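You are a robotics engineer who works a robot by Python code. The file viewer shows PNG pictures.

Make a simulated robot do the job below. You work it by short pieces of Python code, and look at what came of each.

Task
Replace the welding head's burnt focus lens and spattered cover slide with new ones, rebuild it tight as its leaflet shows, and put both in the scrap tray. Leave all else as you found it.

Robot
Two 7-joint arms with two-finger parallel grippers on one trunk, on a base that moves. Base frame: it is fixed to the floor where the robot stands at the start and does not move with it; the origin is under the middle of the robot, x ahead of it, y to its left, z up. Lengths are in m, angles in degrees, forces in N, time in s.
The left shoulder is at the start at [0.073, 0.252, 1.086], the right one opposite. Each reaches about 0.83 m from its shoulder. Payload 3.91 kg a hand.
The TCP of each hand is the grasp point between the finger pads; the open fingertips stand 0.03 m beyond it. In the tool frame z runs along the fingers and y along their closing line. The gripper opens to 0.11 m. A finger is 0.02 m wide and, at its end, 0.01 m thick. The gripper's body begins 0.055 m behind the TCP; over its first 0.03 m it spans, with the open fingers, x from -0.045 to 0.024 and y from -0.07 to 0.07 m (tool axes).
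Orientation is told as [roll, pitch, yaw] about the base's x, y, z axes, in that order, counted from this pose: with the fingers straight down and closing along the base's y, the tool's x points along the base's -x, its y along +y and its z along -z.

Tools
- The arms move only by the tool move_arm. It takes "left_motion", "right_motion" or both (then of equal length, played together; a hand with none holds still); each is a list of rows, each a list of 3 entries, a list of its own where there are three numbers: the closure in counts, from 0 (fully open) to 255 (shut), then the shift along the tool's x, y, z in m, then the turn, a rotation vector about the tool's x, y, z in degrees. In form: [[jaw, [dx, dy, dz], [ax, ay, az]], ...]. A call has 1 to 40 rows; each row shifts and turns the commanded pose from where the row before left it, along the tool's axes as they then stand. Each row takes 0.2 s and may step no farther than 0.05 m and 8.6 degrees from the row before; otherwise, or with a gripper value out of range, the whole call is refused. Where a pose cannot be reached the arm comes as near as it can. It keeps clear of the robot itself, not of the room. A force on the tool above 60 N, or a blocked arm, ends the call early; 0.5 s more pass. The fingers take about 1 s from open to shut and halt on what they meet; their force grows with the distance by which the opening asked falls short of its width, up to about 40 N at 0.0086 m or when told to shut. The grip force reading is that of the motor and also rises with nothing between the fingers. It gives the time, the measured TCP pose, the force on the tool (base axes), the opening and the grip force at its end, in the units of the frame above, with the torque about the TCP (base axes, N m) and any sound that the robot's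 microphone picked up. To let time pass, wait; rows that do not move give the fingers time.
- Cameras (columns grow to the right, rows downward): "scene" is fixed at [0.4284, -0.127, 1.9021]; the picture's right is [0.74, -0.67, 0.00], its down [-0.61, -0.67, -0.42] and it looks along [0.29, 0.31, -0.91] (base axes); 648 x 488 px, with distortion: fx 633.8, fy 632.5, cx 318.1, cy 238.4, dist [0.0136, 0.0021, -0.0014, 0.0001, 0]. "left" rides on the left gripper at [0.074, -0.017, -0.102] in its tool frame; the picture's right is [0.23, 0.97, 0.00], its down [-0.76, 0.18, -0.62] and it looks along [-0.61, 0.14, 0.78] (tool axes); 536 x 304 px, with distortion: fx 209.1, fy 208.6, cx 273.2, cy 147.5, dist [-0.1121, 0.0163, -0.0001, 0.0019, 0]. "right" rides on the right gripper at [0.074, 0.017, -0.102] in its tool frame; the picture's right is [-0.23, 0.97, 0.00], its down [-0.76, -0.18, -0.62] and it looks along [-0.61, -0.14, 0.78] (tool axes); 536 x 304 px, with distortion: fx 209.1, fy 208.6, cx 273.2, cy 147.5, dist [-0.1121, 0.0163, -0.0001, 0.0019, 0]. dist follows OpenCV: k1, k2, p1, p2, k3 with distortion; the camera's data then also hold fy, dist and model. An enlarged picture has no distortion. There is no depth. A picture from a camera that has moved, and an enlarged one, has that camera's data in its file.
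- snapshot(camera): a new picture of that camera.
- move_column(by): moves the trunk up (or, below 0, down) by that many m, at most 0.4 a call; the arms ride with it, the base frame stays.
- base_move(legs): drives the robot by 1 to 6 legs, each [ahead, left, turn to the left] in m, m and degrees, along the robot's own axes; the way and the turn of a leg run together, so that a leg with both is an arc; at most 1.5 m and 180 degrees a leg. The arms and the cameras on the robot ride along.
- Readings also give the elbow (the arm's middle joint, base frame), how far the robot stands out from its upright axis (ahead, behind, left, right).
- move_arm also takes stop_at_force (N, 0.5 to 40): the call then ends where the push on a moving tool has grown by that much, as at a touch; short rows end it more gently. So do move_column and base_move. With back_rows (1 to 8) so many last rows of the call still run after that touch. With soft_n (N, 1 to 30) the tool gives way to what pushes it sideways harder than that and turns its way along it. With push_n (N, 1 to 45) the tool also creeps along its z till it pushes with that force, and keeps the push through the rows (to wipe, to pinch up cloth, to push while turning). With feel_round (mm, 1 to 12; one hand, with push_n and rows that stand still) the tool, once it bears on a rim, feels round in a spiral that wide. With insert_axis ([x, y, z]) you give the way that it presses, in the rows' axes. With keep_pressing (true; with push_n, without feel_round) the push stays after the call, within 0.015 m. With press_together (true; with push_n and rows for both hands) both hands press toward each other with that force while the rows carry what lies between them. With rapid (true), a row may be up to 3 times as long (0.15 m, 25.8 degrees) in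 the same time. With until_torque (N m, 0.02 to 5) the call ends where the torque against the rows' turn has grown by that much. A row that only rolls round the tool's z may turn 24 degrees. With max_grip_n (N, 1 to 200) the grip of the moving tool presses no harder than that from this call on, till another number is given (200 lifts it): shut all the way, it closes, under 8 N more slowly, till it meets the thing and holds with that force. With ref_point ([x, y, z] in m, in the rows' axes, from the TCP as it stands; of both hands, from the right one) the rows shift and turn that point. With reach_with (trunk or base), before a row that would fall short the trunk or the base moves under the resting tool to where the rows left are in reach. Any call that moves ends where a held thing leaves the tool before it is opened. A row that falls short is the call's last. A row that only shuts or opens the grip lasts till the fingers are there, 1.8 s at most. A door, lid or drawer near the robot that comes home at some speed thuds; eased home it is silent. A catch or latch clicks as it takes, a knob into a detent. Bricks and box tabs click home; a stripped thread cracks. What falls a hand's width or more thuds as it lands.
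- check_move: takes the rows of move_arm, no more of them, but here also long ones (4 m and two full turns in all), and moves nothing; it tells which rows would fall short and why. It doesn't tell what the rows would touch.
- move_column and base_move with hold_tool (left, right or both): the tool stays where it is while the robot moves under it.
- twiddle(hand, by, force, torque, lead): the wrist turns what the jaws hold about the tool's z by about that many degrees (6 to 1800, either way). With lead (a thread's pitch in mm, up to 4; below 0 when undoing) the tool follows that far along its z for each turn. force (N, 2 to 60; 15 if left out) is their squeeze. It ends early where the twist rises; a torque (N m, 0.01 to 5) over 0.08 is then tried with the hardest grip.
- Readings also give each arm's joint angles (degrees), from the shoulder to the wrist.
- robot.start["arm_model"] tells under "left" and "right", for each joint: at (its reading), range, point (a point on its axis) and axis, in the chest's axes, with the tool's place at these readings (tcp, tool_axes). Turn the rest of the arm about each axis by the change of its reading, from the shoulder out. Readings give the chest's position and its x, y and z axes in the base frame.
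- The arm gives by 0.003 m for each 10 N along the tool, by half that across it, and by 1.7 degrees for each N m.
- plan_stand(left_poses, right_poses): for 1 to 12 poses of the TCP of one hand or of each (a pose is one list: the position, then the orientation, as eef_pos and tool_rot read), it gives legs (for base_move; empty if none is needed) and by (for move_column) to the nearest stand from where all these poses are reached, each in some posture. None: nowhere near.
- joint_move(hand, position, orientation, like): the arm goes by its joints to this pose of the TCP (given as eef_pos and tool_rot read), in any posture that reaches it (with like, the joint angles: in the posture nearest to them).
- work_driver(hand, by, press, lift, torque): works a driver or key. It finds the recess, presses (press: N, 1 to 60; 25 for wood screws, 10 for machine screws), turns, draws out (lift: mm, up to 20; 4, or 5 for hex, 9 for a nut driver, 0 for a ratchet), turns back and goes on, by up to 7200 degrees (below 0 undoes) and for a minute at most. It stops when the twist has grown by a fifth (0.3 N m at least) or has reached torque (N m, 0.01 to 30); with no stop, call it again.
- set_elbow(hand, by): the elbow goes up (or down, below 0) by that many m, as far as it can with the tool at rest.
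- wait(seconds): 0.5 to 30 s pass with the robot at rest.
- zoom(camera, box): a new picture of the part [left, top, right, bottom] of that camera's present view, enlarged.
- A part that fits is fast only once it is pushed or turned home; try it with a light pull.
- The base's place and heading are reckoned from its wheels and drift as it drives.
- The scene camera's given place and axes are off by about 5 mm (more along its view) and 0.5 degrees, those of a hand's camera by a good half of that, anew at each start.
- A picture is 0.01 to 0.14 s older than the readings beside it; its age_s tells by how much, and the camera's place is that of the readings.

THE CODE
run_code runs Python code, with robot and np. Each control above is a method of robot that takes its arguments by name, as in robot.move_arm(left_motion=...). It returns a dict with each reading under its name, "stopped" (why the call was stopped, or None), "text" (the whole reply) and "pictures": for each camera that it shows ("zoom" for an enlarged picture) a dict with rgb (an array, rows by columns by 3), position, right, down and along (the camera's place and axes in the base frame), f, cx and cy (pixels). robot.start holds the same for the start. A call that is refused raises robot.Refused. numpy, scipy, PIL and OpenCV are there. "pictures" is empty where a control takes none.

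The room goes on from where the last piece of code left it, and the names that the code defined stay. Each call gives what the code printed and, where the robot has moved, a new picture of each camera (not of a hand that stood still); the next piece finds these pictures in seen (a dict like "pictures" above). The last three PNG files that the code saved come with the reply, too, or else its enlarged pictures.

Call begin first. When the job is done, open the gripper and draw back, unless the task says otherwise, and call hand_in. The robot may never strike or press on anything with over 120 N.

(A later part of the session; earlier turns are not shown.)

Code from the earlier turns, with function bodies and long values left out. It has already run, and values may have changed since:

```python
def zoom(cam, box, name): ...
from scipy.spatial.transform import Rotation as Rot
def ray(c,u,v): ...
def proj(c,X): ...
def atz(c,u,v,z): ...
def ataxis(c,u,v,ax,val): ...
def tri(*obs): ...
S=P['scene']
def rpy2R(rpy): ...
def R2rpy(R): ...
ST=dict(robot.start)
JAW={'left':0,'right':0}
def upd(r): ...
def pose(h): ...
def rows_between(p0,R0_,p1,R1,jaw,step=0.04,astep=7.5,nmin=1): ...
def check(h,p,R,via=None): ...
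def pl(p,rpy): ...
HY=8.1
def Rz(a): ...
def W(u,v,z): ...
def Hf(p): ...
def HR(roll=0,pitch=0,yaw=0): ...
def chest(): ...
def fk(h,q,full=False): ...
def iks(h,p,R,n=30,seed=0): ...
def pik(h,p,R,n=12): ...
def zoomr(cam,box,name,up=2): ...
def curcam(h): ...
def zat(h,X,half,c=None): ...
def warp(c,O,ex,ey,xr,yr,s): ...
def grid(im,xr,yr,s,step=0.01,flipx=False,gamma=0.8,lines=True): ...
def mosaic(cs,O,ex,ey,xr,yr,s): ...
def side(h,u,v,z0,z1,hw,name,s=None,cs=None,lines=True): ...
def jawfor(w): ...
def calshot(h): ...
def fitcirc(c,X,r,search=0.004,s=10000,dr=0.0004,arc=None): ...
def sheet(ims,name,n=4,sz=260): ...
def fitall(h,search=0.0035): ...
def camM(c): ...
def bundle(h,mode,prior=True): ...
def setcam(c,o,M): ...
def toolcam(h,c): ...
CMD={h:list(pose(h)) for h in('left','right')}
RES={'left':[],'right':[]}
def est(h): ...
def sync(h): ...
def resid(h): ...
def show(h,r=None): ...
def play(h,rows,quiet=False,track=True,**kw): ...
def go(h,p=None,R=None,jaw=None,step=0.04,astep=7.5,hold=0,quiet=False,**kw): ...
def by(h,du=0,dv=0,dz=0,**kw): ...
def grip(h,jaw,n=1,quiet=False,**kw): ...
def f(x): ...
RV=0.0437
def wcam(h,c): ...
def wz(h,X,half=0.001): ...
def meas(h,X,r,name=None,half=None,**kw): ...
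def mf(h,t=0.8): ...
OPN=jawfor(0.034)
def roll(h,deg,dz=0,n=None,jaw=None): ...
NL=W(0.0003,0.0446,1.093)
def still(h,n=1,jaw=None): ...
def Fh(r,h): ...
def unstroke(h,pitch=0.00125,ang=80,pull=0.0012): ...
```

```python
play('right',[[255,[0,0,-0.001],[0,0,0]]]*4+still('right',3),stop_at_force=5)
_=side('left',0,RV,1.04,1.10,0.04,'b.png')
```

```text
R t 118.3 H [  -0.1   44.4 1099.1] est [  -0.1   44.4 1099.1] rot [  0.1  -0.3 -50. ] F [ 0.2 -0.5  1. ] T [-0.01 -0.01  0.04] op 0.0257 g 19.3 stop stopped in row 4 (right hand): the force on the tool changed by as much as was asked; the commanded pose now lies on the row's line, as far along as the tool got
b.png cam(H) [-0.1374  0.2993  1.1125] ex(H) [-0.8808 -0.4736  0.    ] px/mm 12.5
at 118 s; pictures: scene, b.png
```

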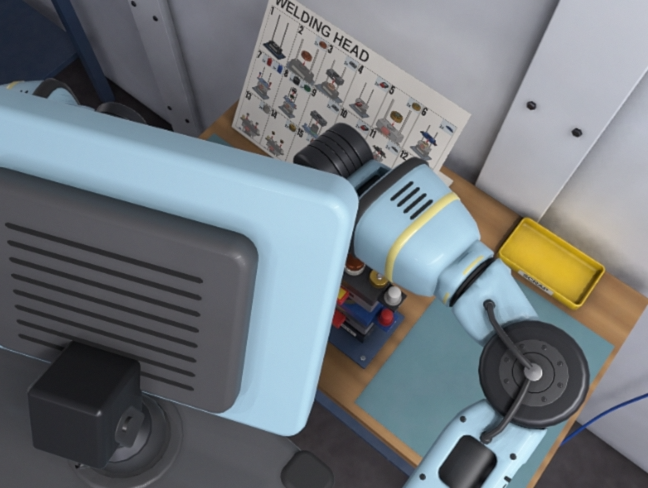

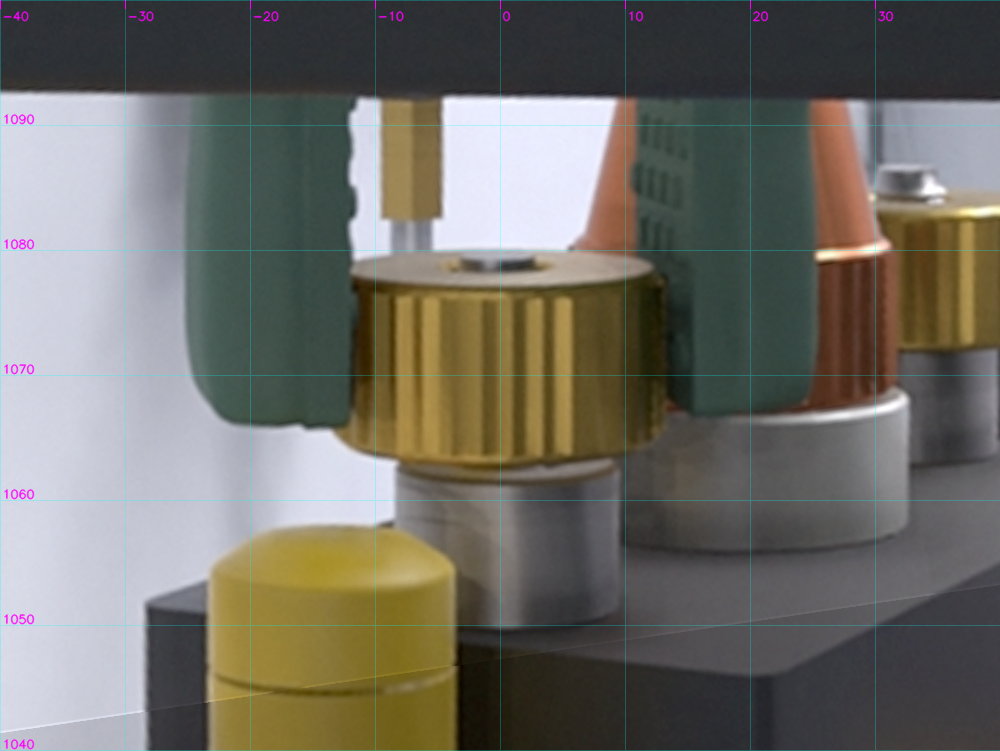

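```python
def play(h,rows,quiet=False,track=True,**kw):
    r=None
    for i in range(0,len(rows),40):
        r=upd(robot.move_arm(**{h+'_motion':rows[i:i+40]},**kw))
        path=[(CMD[h][0].copy(),CMD[h][1].copy())]
        for j,d,a in rows[i:i+40]:
            CMD[h][0]=CMD[h][0]+CMD[h][1]@np.array(d,float); CMD[h][1]=CMD[h][1]@Rot.from_rotvec(a,degrees=True).as_matrix(); JAW[h]=j
            path.append((CMD[h][0].copy(),CMD[h][1].copy()))
        if r['stopped']:
            m=np.mean(RES[h][-8:],0) if RES[h] else np.zeros(6)
            p,R=pose(h); p=p-m[:3]; R=Rot.from_rotvec(-m[3:],degrees=True).as_matrix()@R
            best=None
            for (a,Ra),(b,Rb) in zip(path[:-1],path[1:]):
                rv=Rot.from_matrix(Ra.T@Rb).as_rotvec()
                for t in np.linspace(0,1,41):
                    q=a+t*(b-a); Rq=Ra@Rot.from_rotvec(rv*t).as_matrix()
                    e=np.linalg.norm(q-p)+0.1*Rot.from_matrix(Rq.T@R).magnitude()
                    if best is None or e<best[0]: best=(e,q,Rq)
            if "row's line" in r['stopped'] and best[0]<0.004: CMD[h]=[best[1],best[2]]
            else: sync(h)
            break
    else:
        e=resid(h)
        if np.linalg.norm(e[:3])>0.005 or np.linalg.norm(e[3:])>2.5: print('big residual',e); sync(h)
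        elif track: RES[h].append(e)
    if not quiet: show(h,r)
    return r
CMD['right'][0]=W(0.0003,0.0447,1.0985); RES['right']=[np.zeros(6)]*4
play('right',still('right',1,OPN)+roll('right',-80,jaw=OPN))
def strokes(h,n,sgn=1,ang=80,pitch=0.00125,g=20):
    for i in range(n):
        r=play(h,still(h,1,255)+roll(h,sgn*ang,sgn*pitch*ang/360,jaw=255)+still(h,2,255),quiet=True,track=False,max_grip_n=g)
        s='F %s T %.2f op %.4f'%(np.round(Fh(r,h),1),r[h+'_ft_torque'][2],r[h+'_opening'])
        if r['stopped']: print(s,r['stopped']); return
        r=play(h,still(h,1,OPN)+roll(h,-sgn*ang,jaw=OPN),quiet=True)
        print(s,np.round(Hf(est(h)[0])*1000,1))
        if r['stopped']: print(r['stopped']); return
strokes('right',12)
_=side('left',0,RV,1.04,1.10,0.04,'b.png')
```

```text
R t 120.0 H [  -0.2   44.5 1099.1] est [   0.2   44.7 1098.6] rot [  -0.1   -0.4 -130.3] F [-0.5  0.5 -0.7] T [-0.02  0.    0.01] op 0.0336 g 0.2 stop None
F [-0.4 -0.   0.2] T 0.03 op 0.0260 [   0.2   44.7 1099. ]
F [-0.4 -0.3  0.2] T -0.05 op 0.0260 [   0.    44.6 1099.3]
F [-0.2 -0.6 -0.1] T -0.07 op 0.0256 [   0.    44.5 1099.5]
F [-0.  -0.7  0.2] T -0.05 op 0.0262 [  -0.    44.5 1099.7]
F [-3.6 -0.6  0. ] T -0.02 op 0.0258 [  -0.1   44.5 1100. ]
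F [-1.4  0.3  0. ] T -0.05 op 0.0256 [  -0.4   44.4 1100.3]
F [ 0.3 -0.8  0. ] T -0.01 op 0.0262 [  -0.5   44.3 1100.7]
F [ 1.4 -2.5  0.4] T -0.03 op 0.0259 [  -0.6   44.3 1101. ]
F [-0.5 -1.   0.9] T -0.01 op 0.0255 [  -0.7   44.1 1101.5]
F [ 0.1 -0.3 -0.1] T -0.01 op 0.0261 [  -0.7   44.2 1102. ]
big residual [-0.     -0.      0.0066  0.1578  0.1525  0.0999]
F [-0.2  0.1 -0.3] T 0.03 op 0.0262 [   0.2   44.7 1108.2]
big residual [ 0.0005  0.0002 -0.0057 -0.1733  0.1301 -0.2002]
F [-0.1 -0.4  0.1] T -0.02 op 0.0259 [   0.7   45.3 1102.6]
b.png cam(H) [-0.136   0.2999  1.1128] ex(H) [-0.8832 -0.469   0.    ] px/mm 12.5
at 167 s; pictures: scene, right, b.png
```

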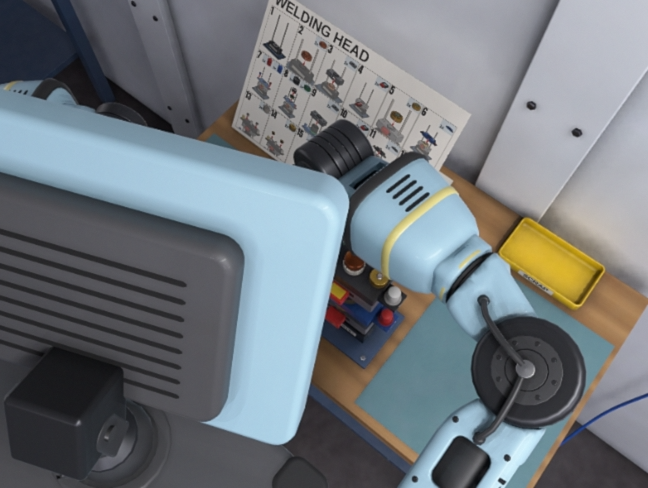

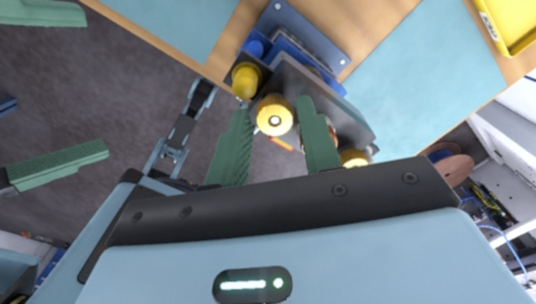

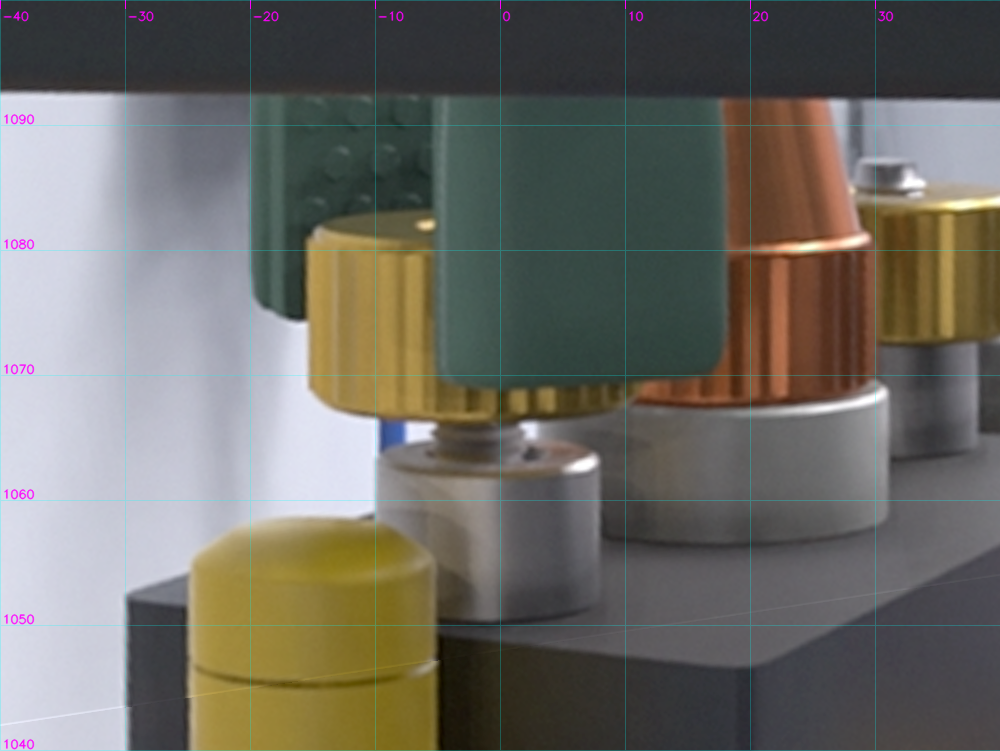

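```python
r=upd(robot.wait(seconds=1)); print(r['text'])
```

```text
time: 168.3
left_eef_pos: [0.5939, 0.2732, 1.0816]
left_tool_rot: [-0.2, -39.7, -63.8]
left_force: [-0.3, -0.9, -0.1]
left_mean force: [0.21, 0.03, -0.03]
left_ft_torque: [0.0, 0.01, 0.02]
left_opening: 0.11
left_grip_force: 0.0
left_joint angles: [92.4, 74.1, -68.7, 138.8, 98.1, -58.0, -9.6]
left_elbow: [0.3434, 0.616, 1.1851]
right_eef_pos: [0.6981, 0.142, 1.1027]
right_tool_rot: [0.2, 0.0, -121.8]
right_force: [-0.6, 0.6, 0.8]
right_mean force: [0.18, 0.11, 0.03]
right_ft_torque: [0.02, 0.01, 0.02]
right_opening: 0.0337
right_grip_force: 0.0
right_joint angles: [129.4, 5.3, -101.1, 88.4, -68.5, 82.2, 29.8]
right_elbow: [0.6585, -0.1615, 1.3243]
trunk travel left (down, up): [-0.461, 0.053]
robot x, y, heading: [0.2683, 0.0404, 8.5]
stands out: [0.523, 0.28, 0.633, 0.319]
chest position: [0.2923, 0.0383, 1.2152]
chest axes: [[0.9397, 0.1391, -0.3123], [-0.1464, 0.9892, 0.0], [0.309, 0.0457, 0.95]]
at 168 s; pictures: scene
```

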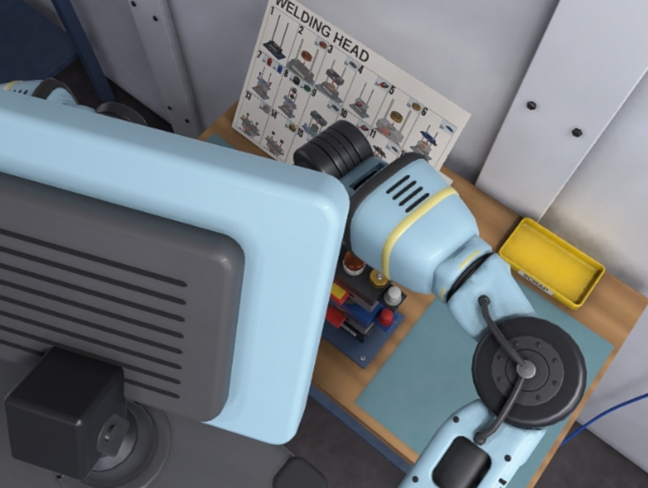

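```python
CMD['right'][0]=W(0.0003,0.0447,1.1020); RES['right']=[np.zeros(6)]*3
go('right',W(0,0.0447,1.135),HR(0,0,-90))
r=upd(robot.set_elbow(hand='right',by=-0.04)); show('right'); print(r['right_joint angles'],r['right_elbow'],r['chest position'])
go('right',W(0,0.0447,1.123),HR(0,0,-90),hold=2); print(ST['right_joint angles'])
Xf,rr,z=meas('right',W(0,RV,1.082),0.0127,'a.png',search=0.003)
sync('left')
_=side('left',0,RV,1.04,1.10,0.04,'b.png')
```

```text
R t 169.9 H [  -0.1   44.2 1135.9] est [  -0.    44.6 1135.2] rot [ -0.1   0.1 -89.8] F [ 0.2 -0.6  0.2] T [-0.01  0.01 -0.03] op 0.0337 g 0.0 stop None
R t 170.9 H [  -1.4   44.9 1137.5] est [  -0.    44.6 1135.2] rot [  0.1   0.  -90.1] F [ 0.1 -0.9 -0.6] T [0.02 0.04 0.01] op 0.0337 g 0.0 stop None
[124.1, 5.8, -85.7, 86.9, -75.9, 96.3, -7.3] [0.673, -0.1628, 1.284] [0.2964, 0.0397, 1.2057]
R t 171.8 H [  -0.    44.7 1123.2] est [  -0.    44.7 1123. ] rot [  0.1   0.  -90.1] F [-0.3  0.1  0.1] T [-0.01 -0.02 -0.02] op 0.0337 g 0.1 stop None
[124.2, 6.0, -85.7, 87.8, -76.5, 96.0, -6.6]
circle at H [   0.1    44.92 1082.  ] r 12.25 rel. TCP [  0.11   0.23 -41.04]
b.png cam(H) [-0.1361  0.2999  1.1132] ex(H) [-0.8831 -0.4692  0.    ] px/mm 12.5
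at 172 s; pictures: scene, right, a.png, b.png
```

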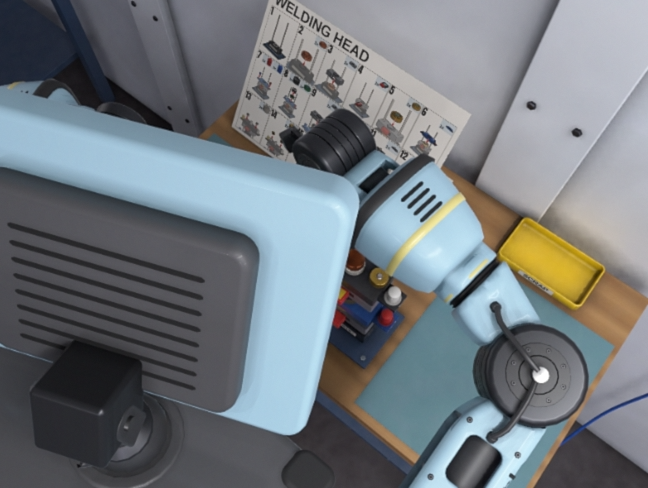

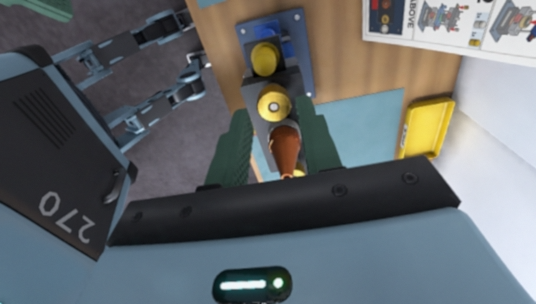

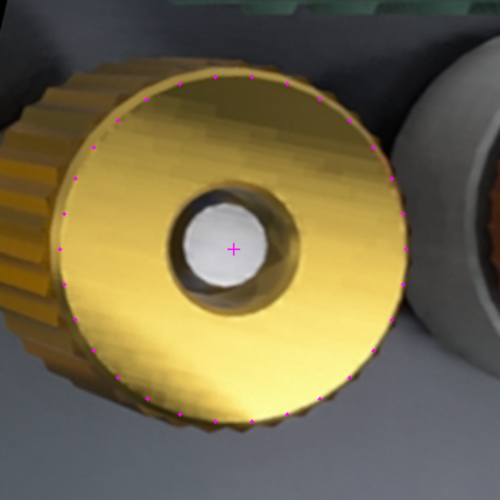

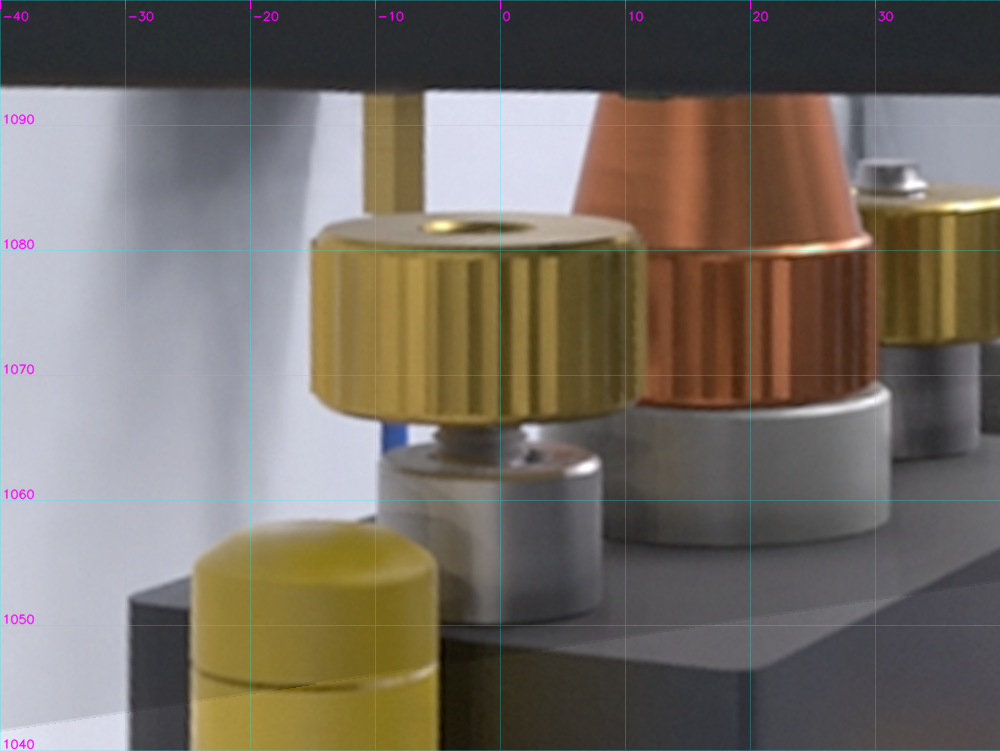

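```python
def unstroke(h,pitch=0.00125,ang=80,pull=0.003):
    dz=pitch*ang/360
    r=play(h,still(h,1,255)+roll(h,ang,dz,jaw=255)+still(h,2,255),quiet=True,track=False,max_grip_n=20)
    f1=Fh(r,h); t=r[h+'_ft_torque'][2]
    r=play(h,[[255,[0,0,-pull],[0,0,0]]]+still(h,3),quiet=True,track=False)
    f2=Fh(r,h)
    print('F',np.round(f1,1),'T',t,'pull F',np.round(f2,1),'op',r[h+'_opening'],np.round(Hf(est(h)[0])*1000,1),r['stopped'])
    if f2[2]>-1.5: return True
    play(h,[[255,[0,0,pull],[0,0,0]]]+still(h,1,255)+still(h,1,OPN)+roll(h,-ang,jaw=OPN),quiet=True)
    return False
go('right',W(0.0002,0.0447,1.1008),HR(0,0,-130),step=0.008)
for i in range(6):
    if unstroke('right'): print('free?'); break
_=side('left',0,RV,1.04,1.10,0.04,'b.png')
```

```text
R t 173.4 H [   0.3   43.5 1100.8] est [   0.2   44.5 1100.8] rot [   0.1    0.1 -129.8] F [-0.6 -0.   0.3] T [0.01 0.01 0.01] op 0.0337 g 0.0 stop None
F [ 0.2 -0.5 -0.3] T -0.02 pull F [-0.2 -0.3 -0.3] op 0.0261 [   0.2   44.5 1104.1] None
free?
b.png cam(H) [-0.1362  0.3     1.1132] ex(H) [-0.883  -0.4694  0.    ] px/mm 12.5
at 176 s; pictures: scene, right, b.png
```

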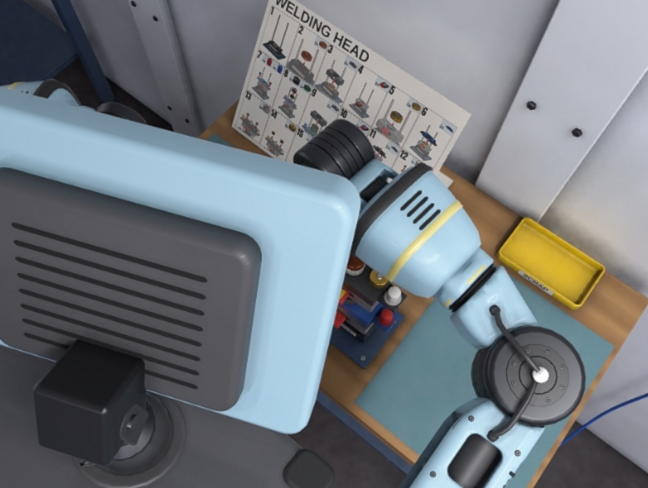

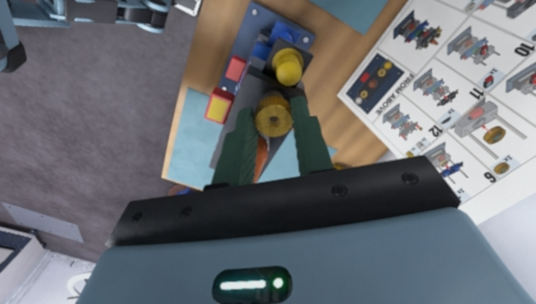

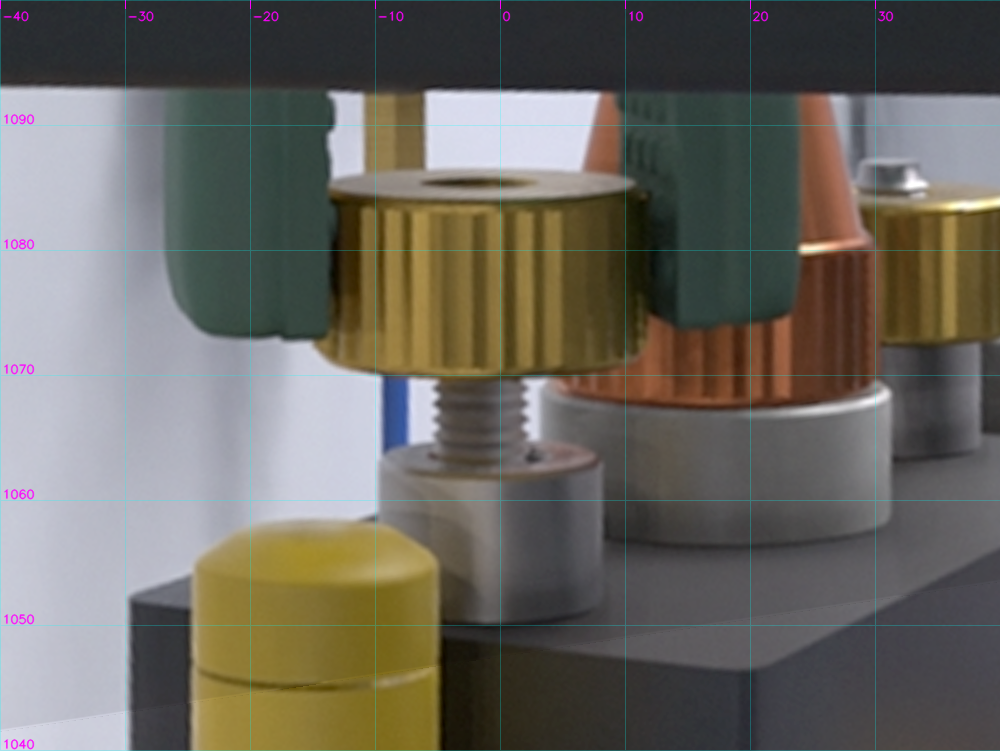

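```python
by('right',dz=0.02,step=0.004,stop_at_force=6)
by('right',dz=0.055)
go('right',W(-0.04,-0.10,1.18),HR(0,0,-90))
for n,(u,v) in dict(tbl_FL=(114,218),matL1=(130,215),matL2=(217,136),matL3=(335,223),matL4=(254,317),matR1=(356,402),matR2=(472,251),matR3=(613,345),base1=(290,310),base2=(366,369),base3=(405,318),trayA=(499,256),trayB=(525,217),trayC=(606,268),trayD=(579,309),leaf1=(232,126),leaf2=(394,247),leaf3=(453,181)).items():
    print(n,Hf(atz(S,u,v,0.823)))
```

```text
R t 177.6 H [  -0.8   44.7 1125.2] est [   0.1   44.5 1124.2] rot [  0.1  -0.2 -50.1] F [ 0.4  0.  -0.7] T [0.02 0.02 0.  ] op 0.0261 g 18.4 stop None
R t 178.5 H [  -0.4   45.8 1179. ] est [   0.1   44.7 1179.2] rot [ -0.1  -0.1 -50.1] F [-0.5  0.7 -0.9] T [-0.01  0.    0.04] op 0.0261 g 18.7 stop None
R t 180.3 H [ -39.1 -100.2 1178.7] est [ -40.  -100.  1179.9] rot [ -0.8   0.  -90. ] F [-0.  -0.8 -1.8] T [ 0.    0.01 -0.01] op 0.0261 g 17.9 stop None
tbl_FL [-0.1292  0.4648  0.823 ]
matL1 [-0.1054  0.4461  0.823 ]
matL2 [0.1319 0.442  0.823 ]
matL3 [0.1303 0.1333 0.823 ]
matL4 [-0.1067  0.1273  0.823 ]
matR1 [-0.109  -0.1043  0.823 ]
matR2 [ 0.2467 -0.1001  0.823 ]
matR3 [ 0.252  -0.3883  0.823 ]
base1 [-0.0561  0.0864  0.823 ]
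base2 [-0.0541 -0.0832  0.823 ]
base3 [ 0.0623 -0.0809  0.823 ]
trayA [ 0.27   -0.1443  0.823 ]
trayB [ 0.3702 -0.1384  0.823 ]
trayC [ 0.3737 -0.3084  0.823 ]
trayD [ 0.2727 -0.31    0.823 ]
leaf1 [0.1692 0.4351 0.823 ]
leaf2 [0.1612 0.0168 0.823 ]
leaf3 [0.3489 0.0124 0.823 ]
at 180 s; pictures: scene, right, left
```

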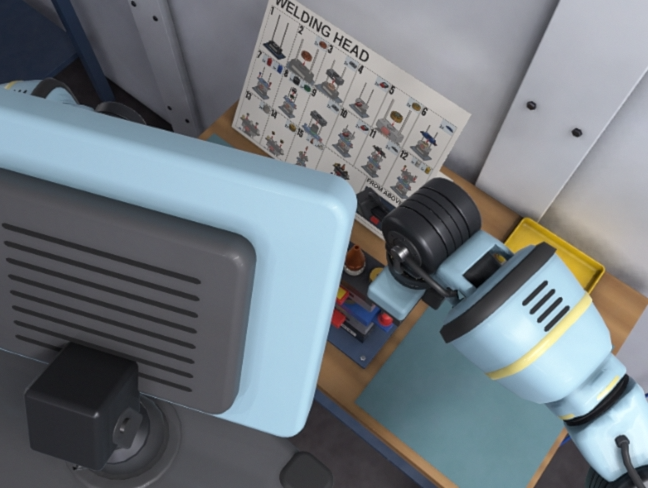

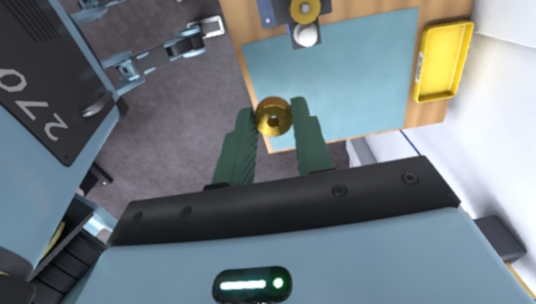

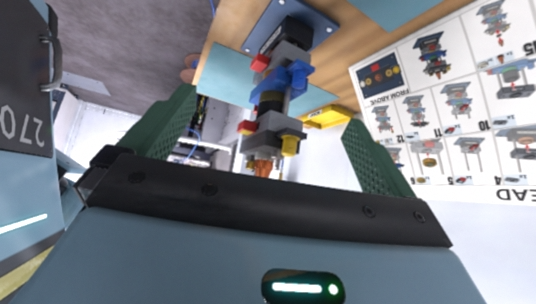

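```python
SPOT={'nutL':(-0.065,-0.23),'nutR':(-0.065,-0.275),'slvL':(-0.065,-0.32),'slvR':(-0.065,-0.36),'top':(0.015,-0.285),'blk':(0.125,-0.27)}
go('right',W(*SPOT['nutL'],1.18),HR(0,0,-90))
print(check('right',W(*SPOT['nutL'],0.85),HR(0,0,-90)))
go('right',W(*SPOT['nutL'],0.90),HR(0,0,-90),step=0.03,hold=2); print(ST['right_joint angles'])
go('right',W(*SPOT['nutL'],0.885),HR(0,0,-90),hold=2)
r=by('right',dz=-0.045,step=0.002,stop_at_force=3)
```

```text
R t 181.6 H [ -65.  -230.3 1179.1] est [ -65.1 -230.  1179.9] rot [ -0.3   0.2 -89.9] F [-1.1 -0.  -1.1] T [-0.   -0.01 -0.03] op 0.0261 g 18.8 stop None
every row is in reach
R t 184.1 H [ -64.8 -228.5  899.7] est [ -64.5 -229.9  900. ] rot [ -0.2   0.1 -89.9] F [-0.7 -0.3 -0.3] T [ 0.03 -0.    0.02] op 0.0261 g 18.5 stop None
[104.6, 55.6, -102.9, 127.1, -103.6, 77.9, -16.5]
R t 184.8 H [ -64.3 -228.7  885.3] est [ -64.9 -229.8  884.9] rot [ -0.2   0.1 -89.9] F [ 0.4  0.1 -0.9] T [0.04 0.01 0.01] op 0.0261 g 18.9 stop None
R t 188.8 H [ -65.6 -229.5  854.2] est [ -64.8 -229.8  854.2] rot [ -0.2   0.1 -89.9] F [-0.3 -0.3 -0.5] T [-0.04 -0.02 -0.01] op 0.0261 g 19.0 stop stopped in row 18 (right hand): the force on the tool changed by as much as was asked; the commanded pose now lies on the row's line, as far along as the tool got
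at 189 s; pictures: scene, right, left
```

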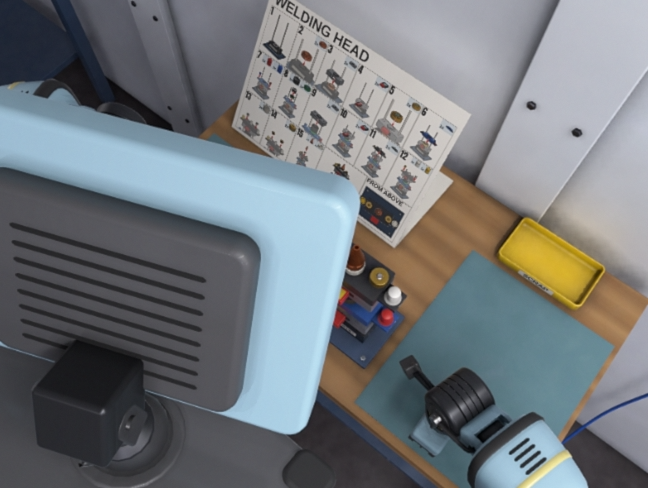

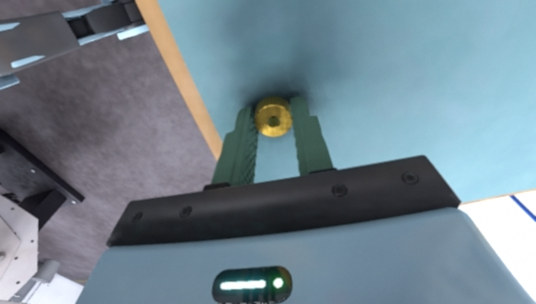

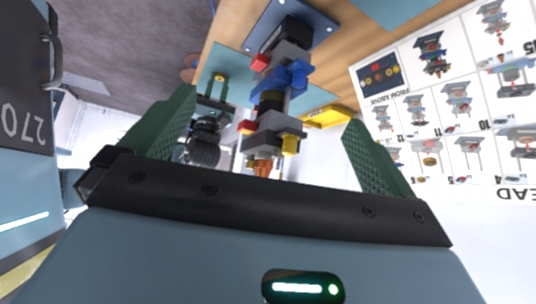

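```python
PUT={}
def release(h,name,w,up=0.04):
    PUT[name]=(est(h)[0].copy(),est(h)[1].copy())
    grip(h,jawfor(w),2,quiet=True)
    by(h,dz=up,step=0.015)
release('right','nutL',0.04)
meas('right',W(*SPOT['nutL'],0.835),0.0127,'c.png',search=0.003)
go('right',W(-0.05,-0.22,1.18),quiet=True)
go('right',W(0,-0.043,1.18),HR(0,0,-90),jaw=OPN)
go('right',W(0,-0.043,1.15),HR(0,0,-130))
go('right',W(0,-0.043,1.125),HR(0,0,-130),hold=2)
Xf,rr,z=meas('right',W(0,-0.043,1.0765),0.0127,'a.png',search=0.003)
play('right',roll('right',80)+still('right',2))
Xf,rr,z=meas('right',W(0,-0.043,1.0765),0.0127,'b.png',search=0.003)
```

```text
R t 190.6 H [ -65.5 -230.2  895.6] est [ -65.  -229.8  894.3] rot [ -0.2   0.1 -89.9] F [-0.3  0.3  0.3] T [0.03 0.03 0.01] op 0.0402 g 0.1 stop None
circle at H [ -64.67 -228.27  835.  ] r 12.65 rel. TCP [  0.33   1.53 -59.32]
R t 194.4 H [   0.8  -44.2 1180.5] est [   0.4  -43.2 1180. ] rot [  0.1  -0.3 -89.9] F [-0.3  0.1 -0.5] T [ 0.01  0.01 -0.03] op 0.0341 g 0.0 stop None
R t 196.0 H [  -0.6  -43.8 1150.7] est [   0.1  -43.2 1150.1] rot [   0.2    0.  -130.2] F [ 0.4  0.5 -0.6] T [-0.01 -0.03 -0.03] op 0.0341 g 0.0 stop None
R t 196.7 H [  -1.2  -43.5 1124.7] est [  -0.1  -43.1 1125.2] rot [   0.3    0.1 -130.1] F [-0.3  0.2  0.1] T [ 0.01  0.01 -0.04] op 0.0341 g 0.2 stop None
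circle at H [   1.13  -43.47 1076.5 ] r 12.4 rel. TCP [  1.26  -0.42 -48.68]
R t 198.1 H [   0.4  -43.9 1124.7] est [  -0.1  -43.1 1125.3] rot [  0.4   0.1 -50. ] F [ 0.8 -1.3 -0.8] T [ 0.02 -0.01 -0.02] op 0.0341 g 0.1 stop None
circle at H [   0.57  -43.7  1076.5 ] r 12.9 rel. TCP [  0.7   -0.58 -48.81]
at 198 s; pictures: scene, right, c.png, a.png, b.png
```

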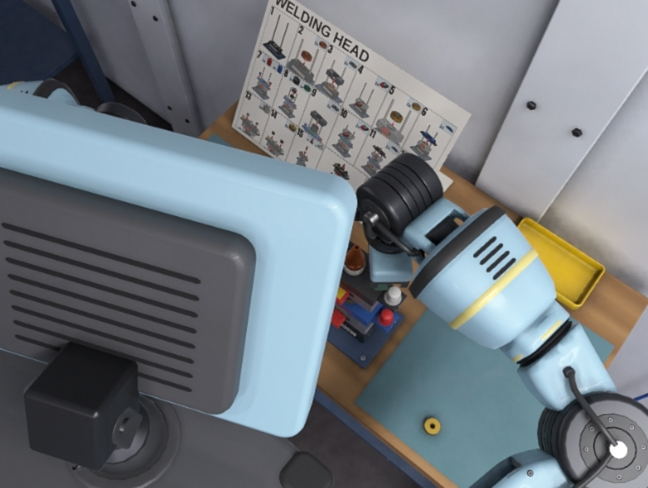

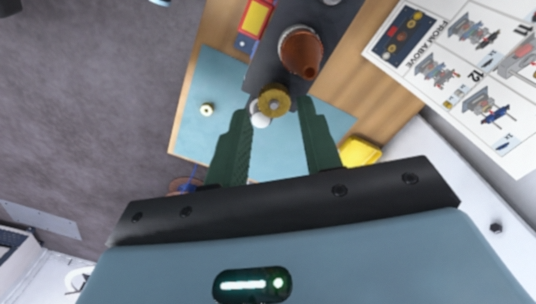

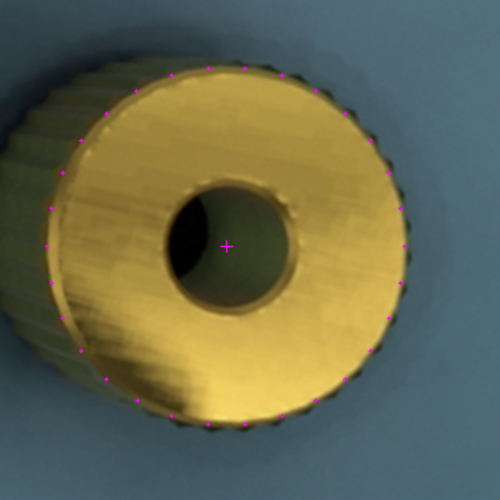

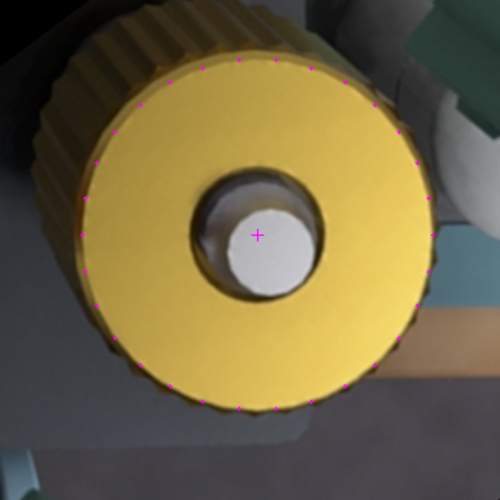

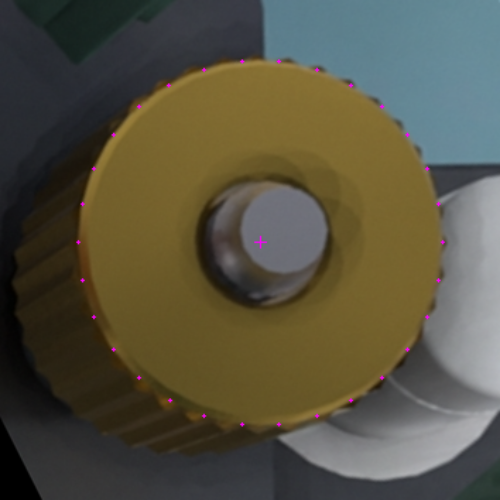

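```python
go('right',W(0.0007,-0.0436,1.12),HR(0,0,-128))
go('right',W(0.0007,-0.0436,1.095),HR(0,0,-128),step=0.006,stop_at_force=6)
grip('right',255,2,max_grip_n=200)
for d in (1,1,2,4,5,5,10,10,20,20):
    play('right',roll('right',d),track=False)
play('right',still('right',1,OPN)+roll('right',-80,jaw=OPN))
strokes('right',3,g=200)
_=side('left',0,-RV,1.04,1.10,0.04,'b.png')
```

```text
R t 200.8 H [   1.4  -45.  1119.8] est [   0.8  -44.  1120.1] rot [   0.4    0.1 -127.9] F [ 0.1 -0.1 -0.7] T [-0.02 -0.03  0.04] op 0.0341 g 0.1 stop None
R t 202.1 H [   0.3  -44.1 1094.6] est [   0.6  -43.9 1095. ] rot [   0.3    0.1 -127.7] F [-0.3 -0.1  1.2] T [ 0.06 -0.02 -0.05] op 0.0341 g 0.0 stop None
R t 202.9 H [   0.6  -44.4 1094.8] est [   0.6  -43.9 1095. ] rot [   0.3    0.1 -127.7] F [ 0.6 -0.5 -0.1] T [-0.   -0.02  0.02] op 0.0256 g 40.4 stop None
R t 203.4 H [   0.7  -44.5 1094.7] est [   0.6  -43.9 1095. ] rot [   0.2    0.2 -127.6] F [-0.4 -0.1  0.1] T [-0.15 -0.11 -0.22] op 0.0256 g 40.0 stop None
R t 203.8 H [   0.6  -44.5 1094.7] est [   0.6  -43.9 1095. ] rot [   0.1    0.3 -126.9] F [-1.5  0.8 -0.1] T [ 0.01  0.01 -0.4 ] op 0.0256 g 39.8 stop None
R t 204.2 H [   0.6  -44.5 1094.8] est [   0.6  -43.9 1095. ] rot [   0.2    0.2 -124.9] F [-0.   0.4 -0.1] T [ 0.01 -0.   -0.38] op 0.0256 g 39.7 stop None
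R t 204.7 H [   0.6  -44.5 1094.8] est [   0.6  -43.9 1095. ] rot [   0.3    0.1 -120.6] F [-0.6 -0.   0.2] T [-0.01 -0.04 -0.33] op 0.0256 g 40.1 stop None
R t 205.3 H [   0.6  -44.5 1094.8] est [   0.6  -43.9 1095. ] rot [   0.2    0.3 -115.4] F [ 0.4 -0.3  0.6] T [ 0.03  0.03 -0.27] op 0.0256 g 40.1 stop None
R t 205.8 H [   0.6  -44.5 1094.8] est [   0.6  -43.9 1095. ] rot [   0.2    0.2 -110.2] F [-0.4  1.  -0.5] T [ 0.02  0.01 -0.23] op 0.0256 g 39.9 stop None
R t 206.4 H [   0.5  -44.4 1094.8] est [   0.6  -43.9 1095. ] rot [   0.2    0.2 -100. ] F [-0.4  0.1  3.7] T [ 0.    0.03 -0.08] op 0.0256 g 40.2 stop None
R t 206.9 H [   0.5  -44.4 1094.9] est [   0.6  -43.9 1095. ] rot [  0.2   0.2 -90.1] F [ 0.5  0.6 -0.1] T [-0.14  0.15 -0.11] op 0.0256 g 39.8 stop None
R t 207.5 H [   0.5  -44.5 1094.9] est [   0.6  -43.9 1095. ] rot [  0.2   0.2 -70.2] F [ 0.2 -0.6  2.4] T [-0.01  0.03 -0.05] op 0.0256 g 39.9 stop None
R t 208.2 H [   0.4  -44.5 1095. ] est [   0.6  -43.9 1095. ] rot [  0.2   0.1 -49.8] F [ 0.4 -0.5  2. ] T [ 0.    0.01 -0.04] op 0.0256 g 40.0 stop None
R t 209.9 H [   0.5  -43.3 1093.9] est [   0.6  -43.9 1094.9] rot [   0.     0.  -129.9] F [0.6 0.3 0.7] T [-0.   -0.03  0.02] op 0.0337 g 0.0 stop None
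F [-1.5 -0.9  0.2] T -0.01 op 0.0259 [   0.5  -43.9 1094.7]
F [-1.7 -0.6 -0.2] T 0.00 op 0.0254 [   0.3  -43.9 1095. ]
F [-0.7 -0.2 -0.4] T 0.04 op 0.0255 [   0.4  -43.8 1095.4]
b.png cam(H) [-0.1366  0.2989  1.1127] ex(H) [-0.9289 -0.3704  0.    ] px/mm 12.5
at 221 s; pictures: scene, right, b.png
```

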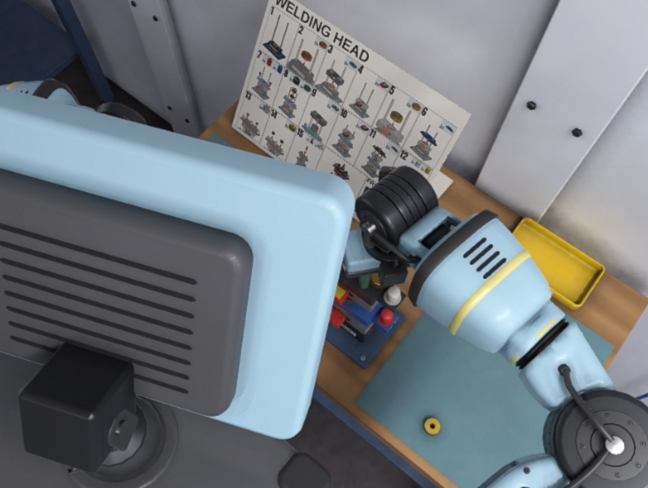

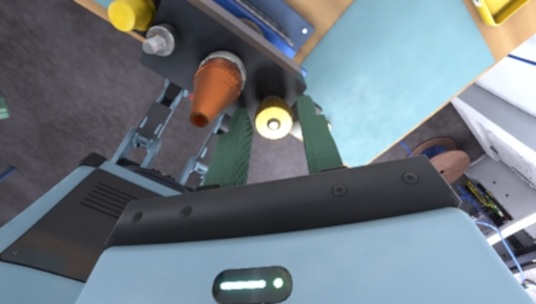

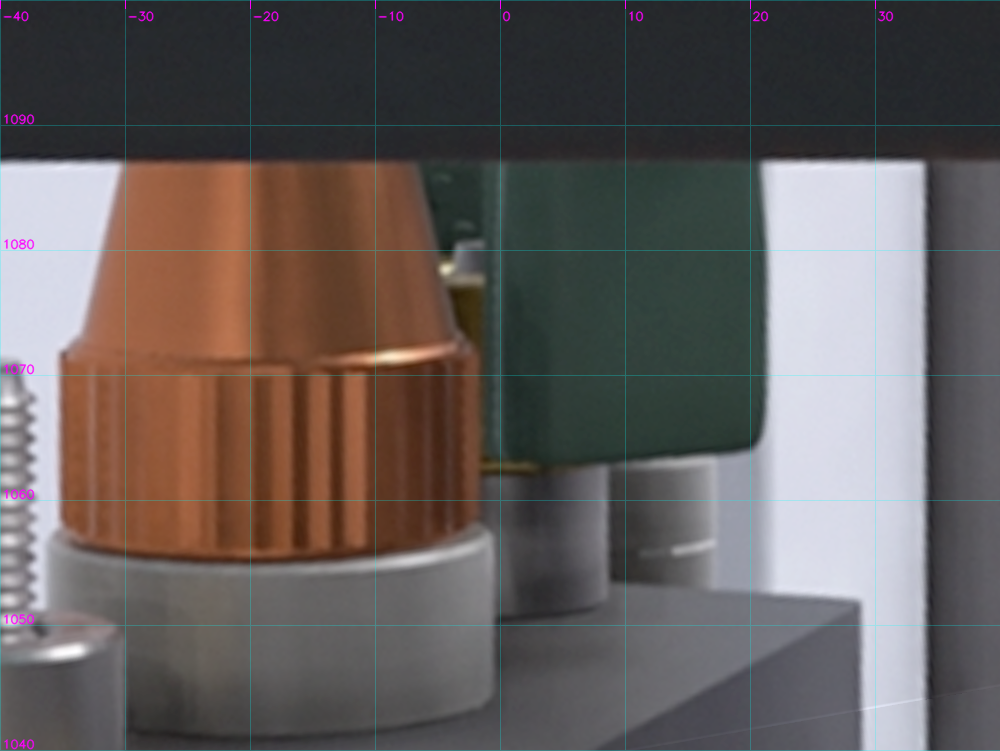

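```python
def play(h,rows,quiet=False,track=True,**kw):
    r=None
    for i in range(0,len(rows),40):
        r=upd(robot.move_arm(**{h+'_motion':rows[i:i+40]},**kw))
        path=[(CMD[h][0].copy(),CMD[h][1].copy())]
        for j,d,a in rows[i:i+40]:
            CMD[h][0]=CMD[h][0]+CMD[h][1]@np.array(d,float); CMD[h][1]=CMD[h][1]@Rot.from_rotvec(a,degrees=True).as_matrix(); JAW[h]=j
            path.append((CMD[h][0].copy(),CMD[h][1].copy()))
        if r['stopped']:
            m=np.mean(RES[h][-8:],0) if RES[h] else np.zeros(6)
            p,R=pose(h); p=p-m[:3]; R=Rot.from_rotvec(-m[3:],degrees=True).as_matrix()@R
            best=None
            for (a,Ra),(b,Rb) in zip(path[:-1],path[1:]):
                rv=Rot.from_matrix(Ra.T@Rb).as_rotvec()
                for t in np.linspace(0,1,41):
                    q=a+t*(b-a); Rq=Ra@Rot.from_rotvec(rv*t).as_matrix()
                    e=np.linalg.norm(q-p)+0.1*Rot.from_matrix(Rq.T@R).magnitude()
                    if best is None or e<best[0]: best=(e,q,Rq)
            if "row's line" in r['stopped'] and best[0]<0.004: CMD[h]=[best[1],best[2]]
            else: sync(h)
            break
    else:
        def bad():
            e=resid(h)-(np.mean(RES[h][-8:],0) if RES[h] else 0)
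            return np.linalg.norm(e[:3])>0.0035 or np.linalg.norm(e[3:])>2.0
        if bad(): upd(robot.wait(seconds=1.0))
        if bad(): print('big residual',resid(h)); sync(h)
        elif track: RES[h].append(resid(h))
    if not quiet: show(h,r)
    return r
strokes('right',12)
for i in range(8):
    if unstroke('right'): print('free?'); break
print(ST['right_joint angles'])
_=side('left',0,-RV,1.04,1.10,0.04,'b.png')
```

```text
F [-0.7  0.  -0.4] T -0.06 op 0.0262 [   0.6  -43.9 1095.8]
F [-0.5 -0.3 -0.2] T 0.08 op 0.0255 [   0.6  -43.9 1096.1]
F [-2.1  1.6  0. ] T -0.02 op 0.0261 [   0.4  -43.7 1096.5]
F [-0.2 -0.2  0.1] T 0.02 op 0.0261 [   0.3  -43.6 1096.8]
F [-1.2  0.1 -0. ] T 0.04 op 0.0256 [   0.2  -43.7 1097.3]
F [-0.4  0.   0.1] T 0.00 op 0.0262 [   0.5  -43.5 1097.7]
F [-1.5 -0.7 -0.2] T 0.00 op 0.0261 [   0.6  -43.4 1098.2]
F [-2.   1.1 -0.3] T 0.00 op 0.0256 [   0.4  -43.4 1098.4]
F [-0.7  0.3 -0.1] T 0.02 op 0.0259 [   0.3  -43.3 1098.9]
F [-1.7 -1.5  0.4] T -0.02 op 0.0260 [   0.3  -43.1 1099.2]
F [-1.3  1.8 -0.2] T -0.03 op 0.0255 [   0.5  -43.1 1099.6]
F [-0.  -0.   0.1] T 0.04 op 0.0256 [   0.6  -43.2 1100. ]
F [-0.5 -0.1  0.7] T 0.01 pull F [-0.9  0.5 -7.2] op 0.0261 [   0.6  -43.2 1103.3] None
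big residual [-0.0006 -0.0015 -0.0016 -0.108   0.1975  0.4191]
F [-2.   1.9  0.1] T -0.04 pull F [-1.8  2.6 -7.1] op 0.0255 [   0.4  -44.4 1099.9] None
F [-0.3 -0.2  0.5] T -0.01 pull F [-0.  -0.3 -0.7] op 0.0259 [   1.   -44.3 1101.8] None
free?
[121.1, 21.1, -86.7, 101.3, -78.4, 95.1, -48.7]
b.png cam(H) [-0.1369  0.2988  1.1129] ex(H) [-0.9286 -0.3711  0.    ] px/mm 12.5
at 283 s; pictures: scene, right, b.png
```

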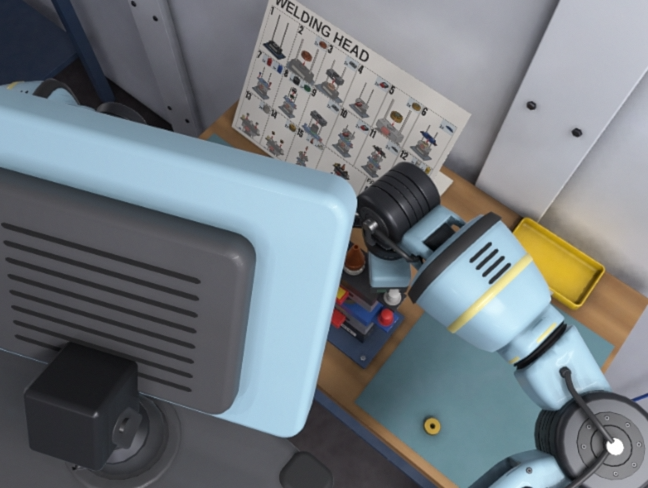

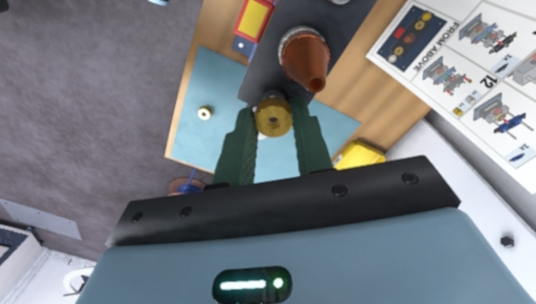

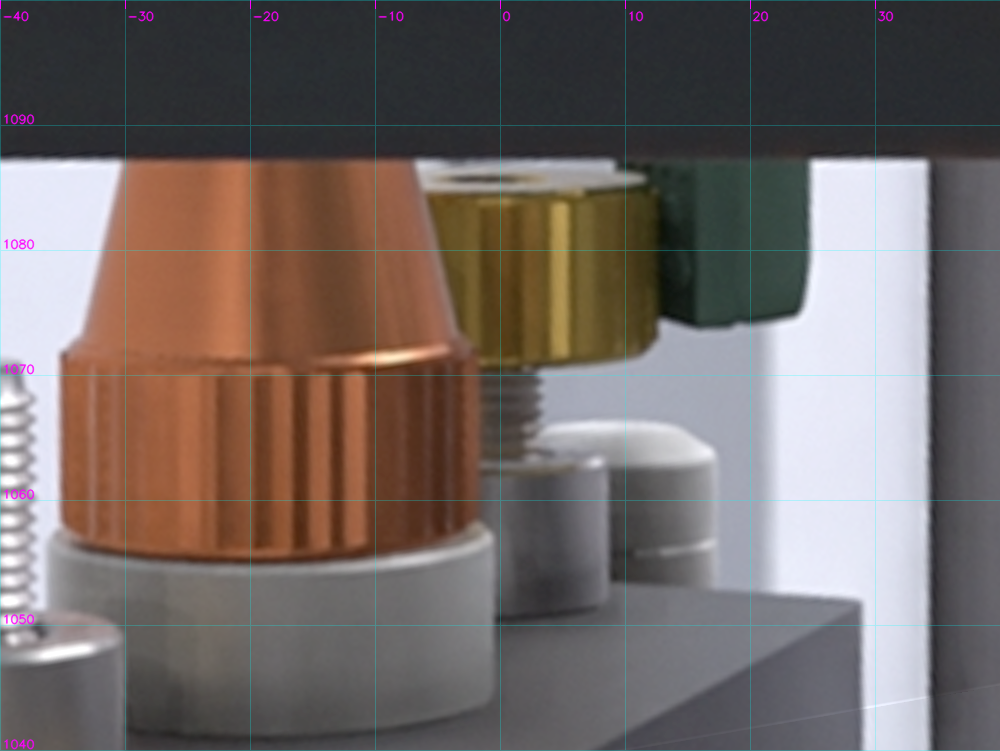

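```python
CMD['right'][0]=W(0.0006,-0.0435,1.1038); RES['right']=[np.zeros(6)]*2
by('right',dz=0.02,step=0.004,stop_at_force=6)
by('right',dz=0.055)
def carry_down(h,name,zc,R=None,via_z=1.18,f=3):
    R=HR(0,0,-90) if R is None else R
    go(h,W(*SPOT[name],via_z),R,quiet=True)
    go(h,W(*SPOT[name],zc+0.04),R,step=0.03,hold=1,quiet=True)
    go(h,W(*SPOT[name],zc+0.012),R,hold=2,step=0.015)
    r=by(h,dz=-0.022,step=0.0015,stop_at_force=f)
    return r
r=carry_down('right','nutR',0.854)
if r['stopped']: release('right','nutR',0.04)
```

```text
R t 283.9 H [  -0.   -45.3 1124.9] est [   0.4  -44.1 1124.2] rot [  0.   0. -50.] F [-0.1  0.1 -0.8] T [-0.01  0.01 -0.01] op 0.0259 g 18.3 stop None
R t 284.7 H [   1.4  -43.6 1181.3] est [   0.7  -43.9 1179.7] rot [  0.    0.  -49.9] F [-0.5  0.4 -0.6] T [-0.02  0.03  0.05] op 0.0259 g 18.9 stop None
R t 290.0 H [ -64.3 -273.5  865.1] est [ -64.9 -274.8  865.9] rot [ -0.2   0.1 -90. ] F [-0.7 -0.2  0.4] T [ 0.02 -0.    0.  ] op 0.0259 g 18.7 stop None
R t 292.5 H [ -64.1 -274.5  854.8] est [ -64.9 -274.9  854.8] rot [ -0.2   0.1 -90. ] F [-0.7 -0.8  0.6] T [0.   0.   0.02] op 0.0259 g 18.7 stop stopped in row 10 (right hand): the force on the tool changed by as much as was asked; the commanded pose now lies on the row's line, as far along as the tool got
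R t 294.3 H [ -65.2 -273.9  894.8] est [ -65.  -274.7  894.8] rot [ -0.2   0.1 -90.1] F [ 0.1  0.2 -0.3] T [0.03 0.01 0.01] op 0.0399 g 0.1 stop None
at 294 s; pictures: scene, right
```

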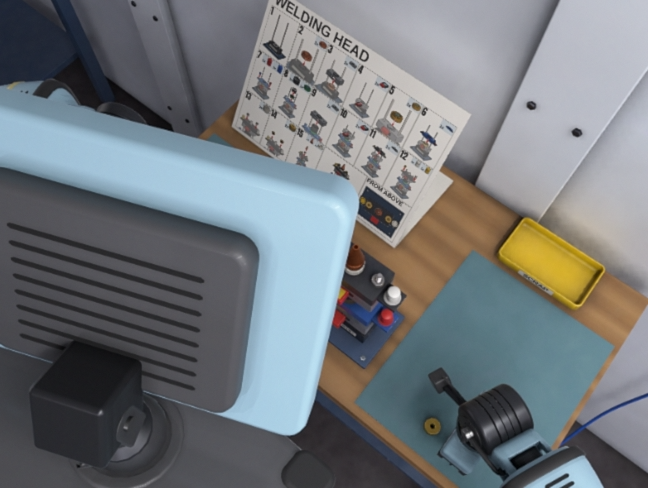

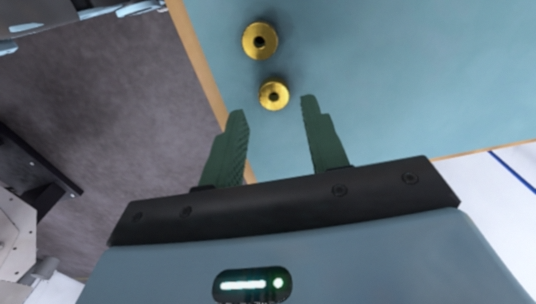

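```python
go('right',W(-0.05,-0.24,1.18),quiet=True)
go('right',W(0,0.0,1.18),HR(0,0,-90),jaw=jawfor(0.03),quiet=True)
go('right',W(0,0.0445,1.16),HR(0,0,-90),quiet=True)
go('right',W(0,0.0445,1.135),HR(0,0,-90),quiet=True)
go('right',W(0,0.0445,1.115),HR(0,0,-90),hold=2)
Xf,rr,z=meas('right',W(0,0.0445,1.0633),0.0088,'a.png',search=0.003)
Xf,rr,z=meas('right',W(0,0.0445,1.0797),0.0029,'c.png',search=0.003)
_=side('left',0,RV,1.04,1.10,0.04,'b.png')
```

```text
R t 301.9 H [  -0.2   45.5 1115.3] est [   0.1   44.6 1115.1] rot [  0.2   0.2 -90.1] F [0.3 0.6 0.5] T [-0.01  0.01 -0.01] op 0.0301 g 0.0 stop None
circle at H [  -0.55   44.7  1063.3 ] r 8.75 rel. TCP [ -0.63   0.1  -51.8 ]
circle at H [  -0.28   43.95 1079.7 ] r 2.95 rel. TCP [ -0.36  -0.65 -35.4 ]
b.png cam(H) [-0.1368  0.2988  1.1129] ex(H) [-0.8813 -0.4726  0.    ] px/mm 12.5
at 302 s; pictures: scene, right, a.png, c.png, b.png
```

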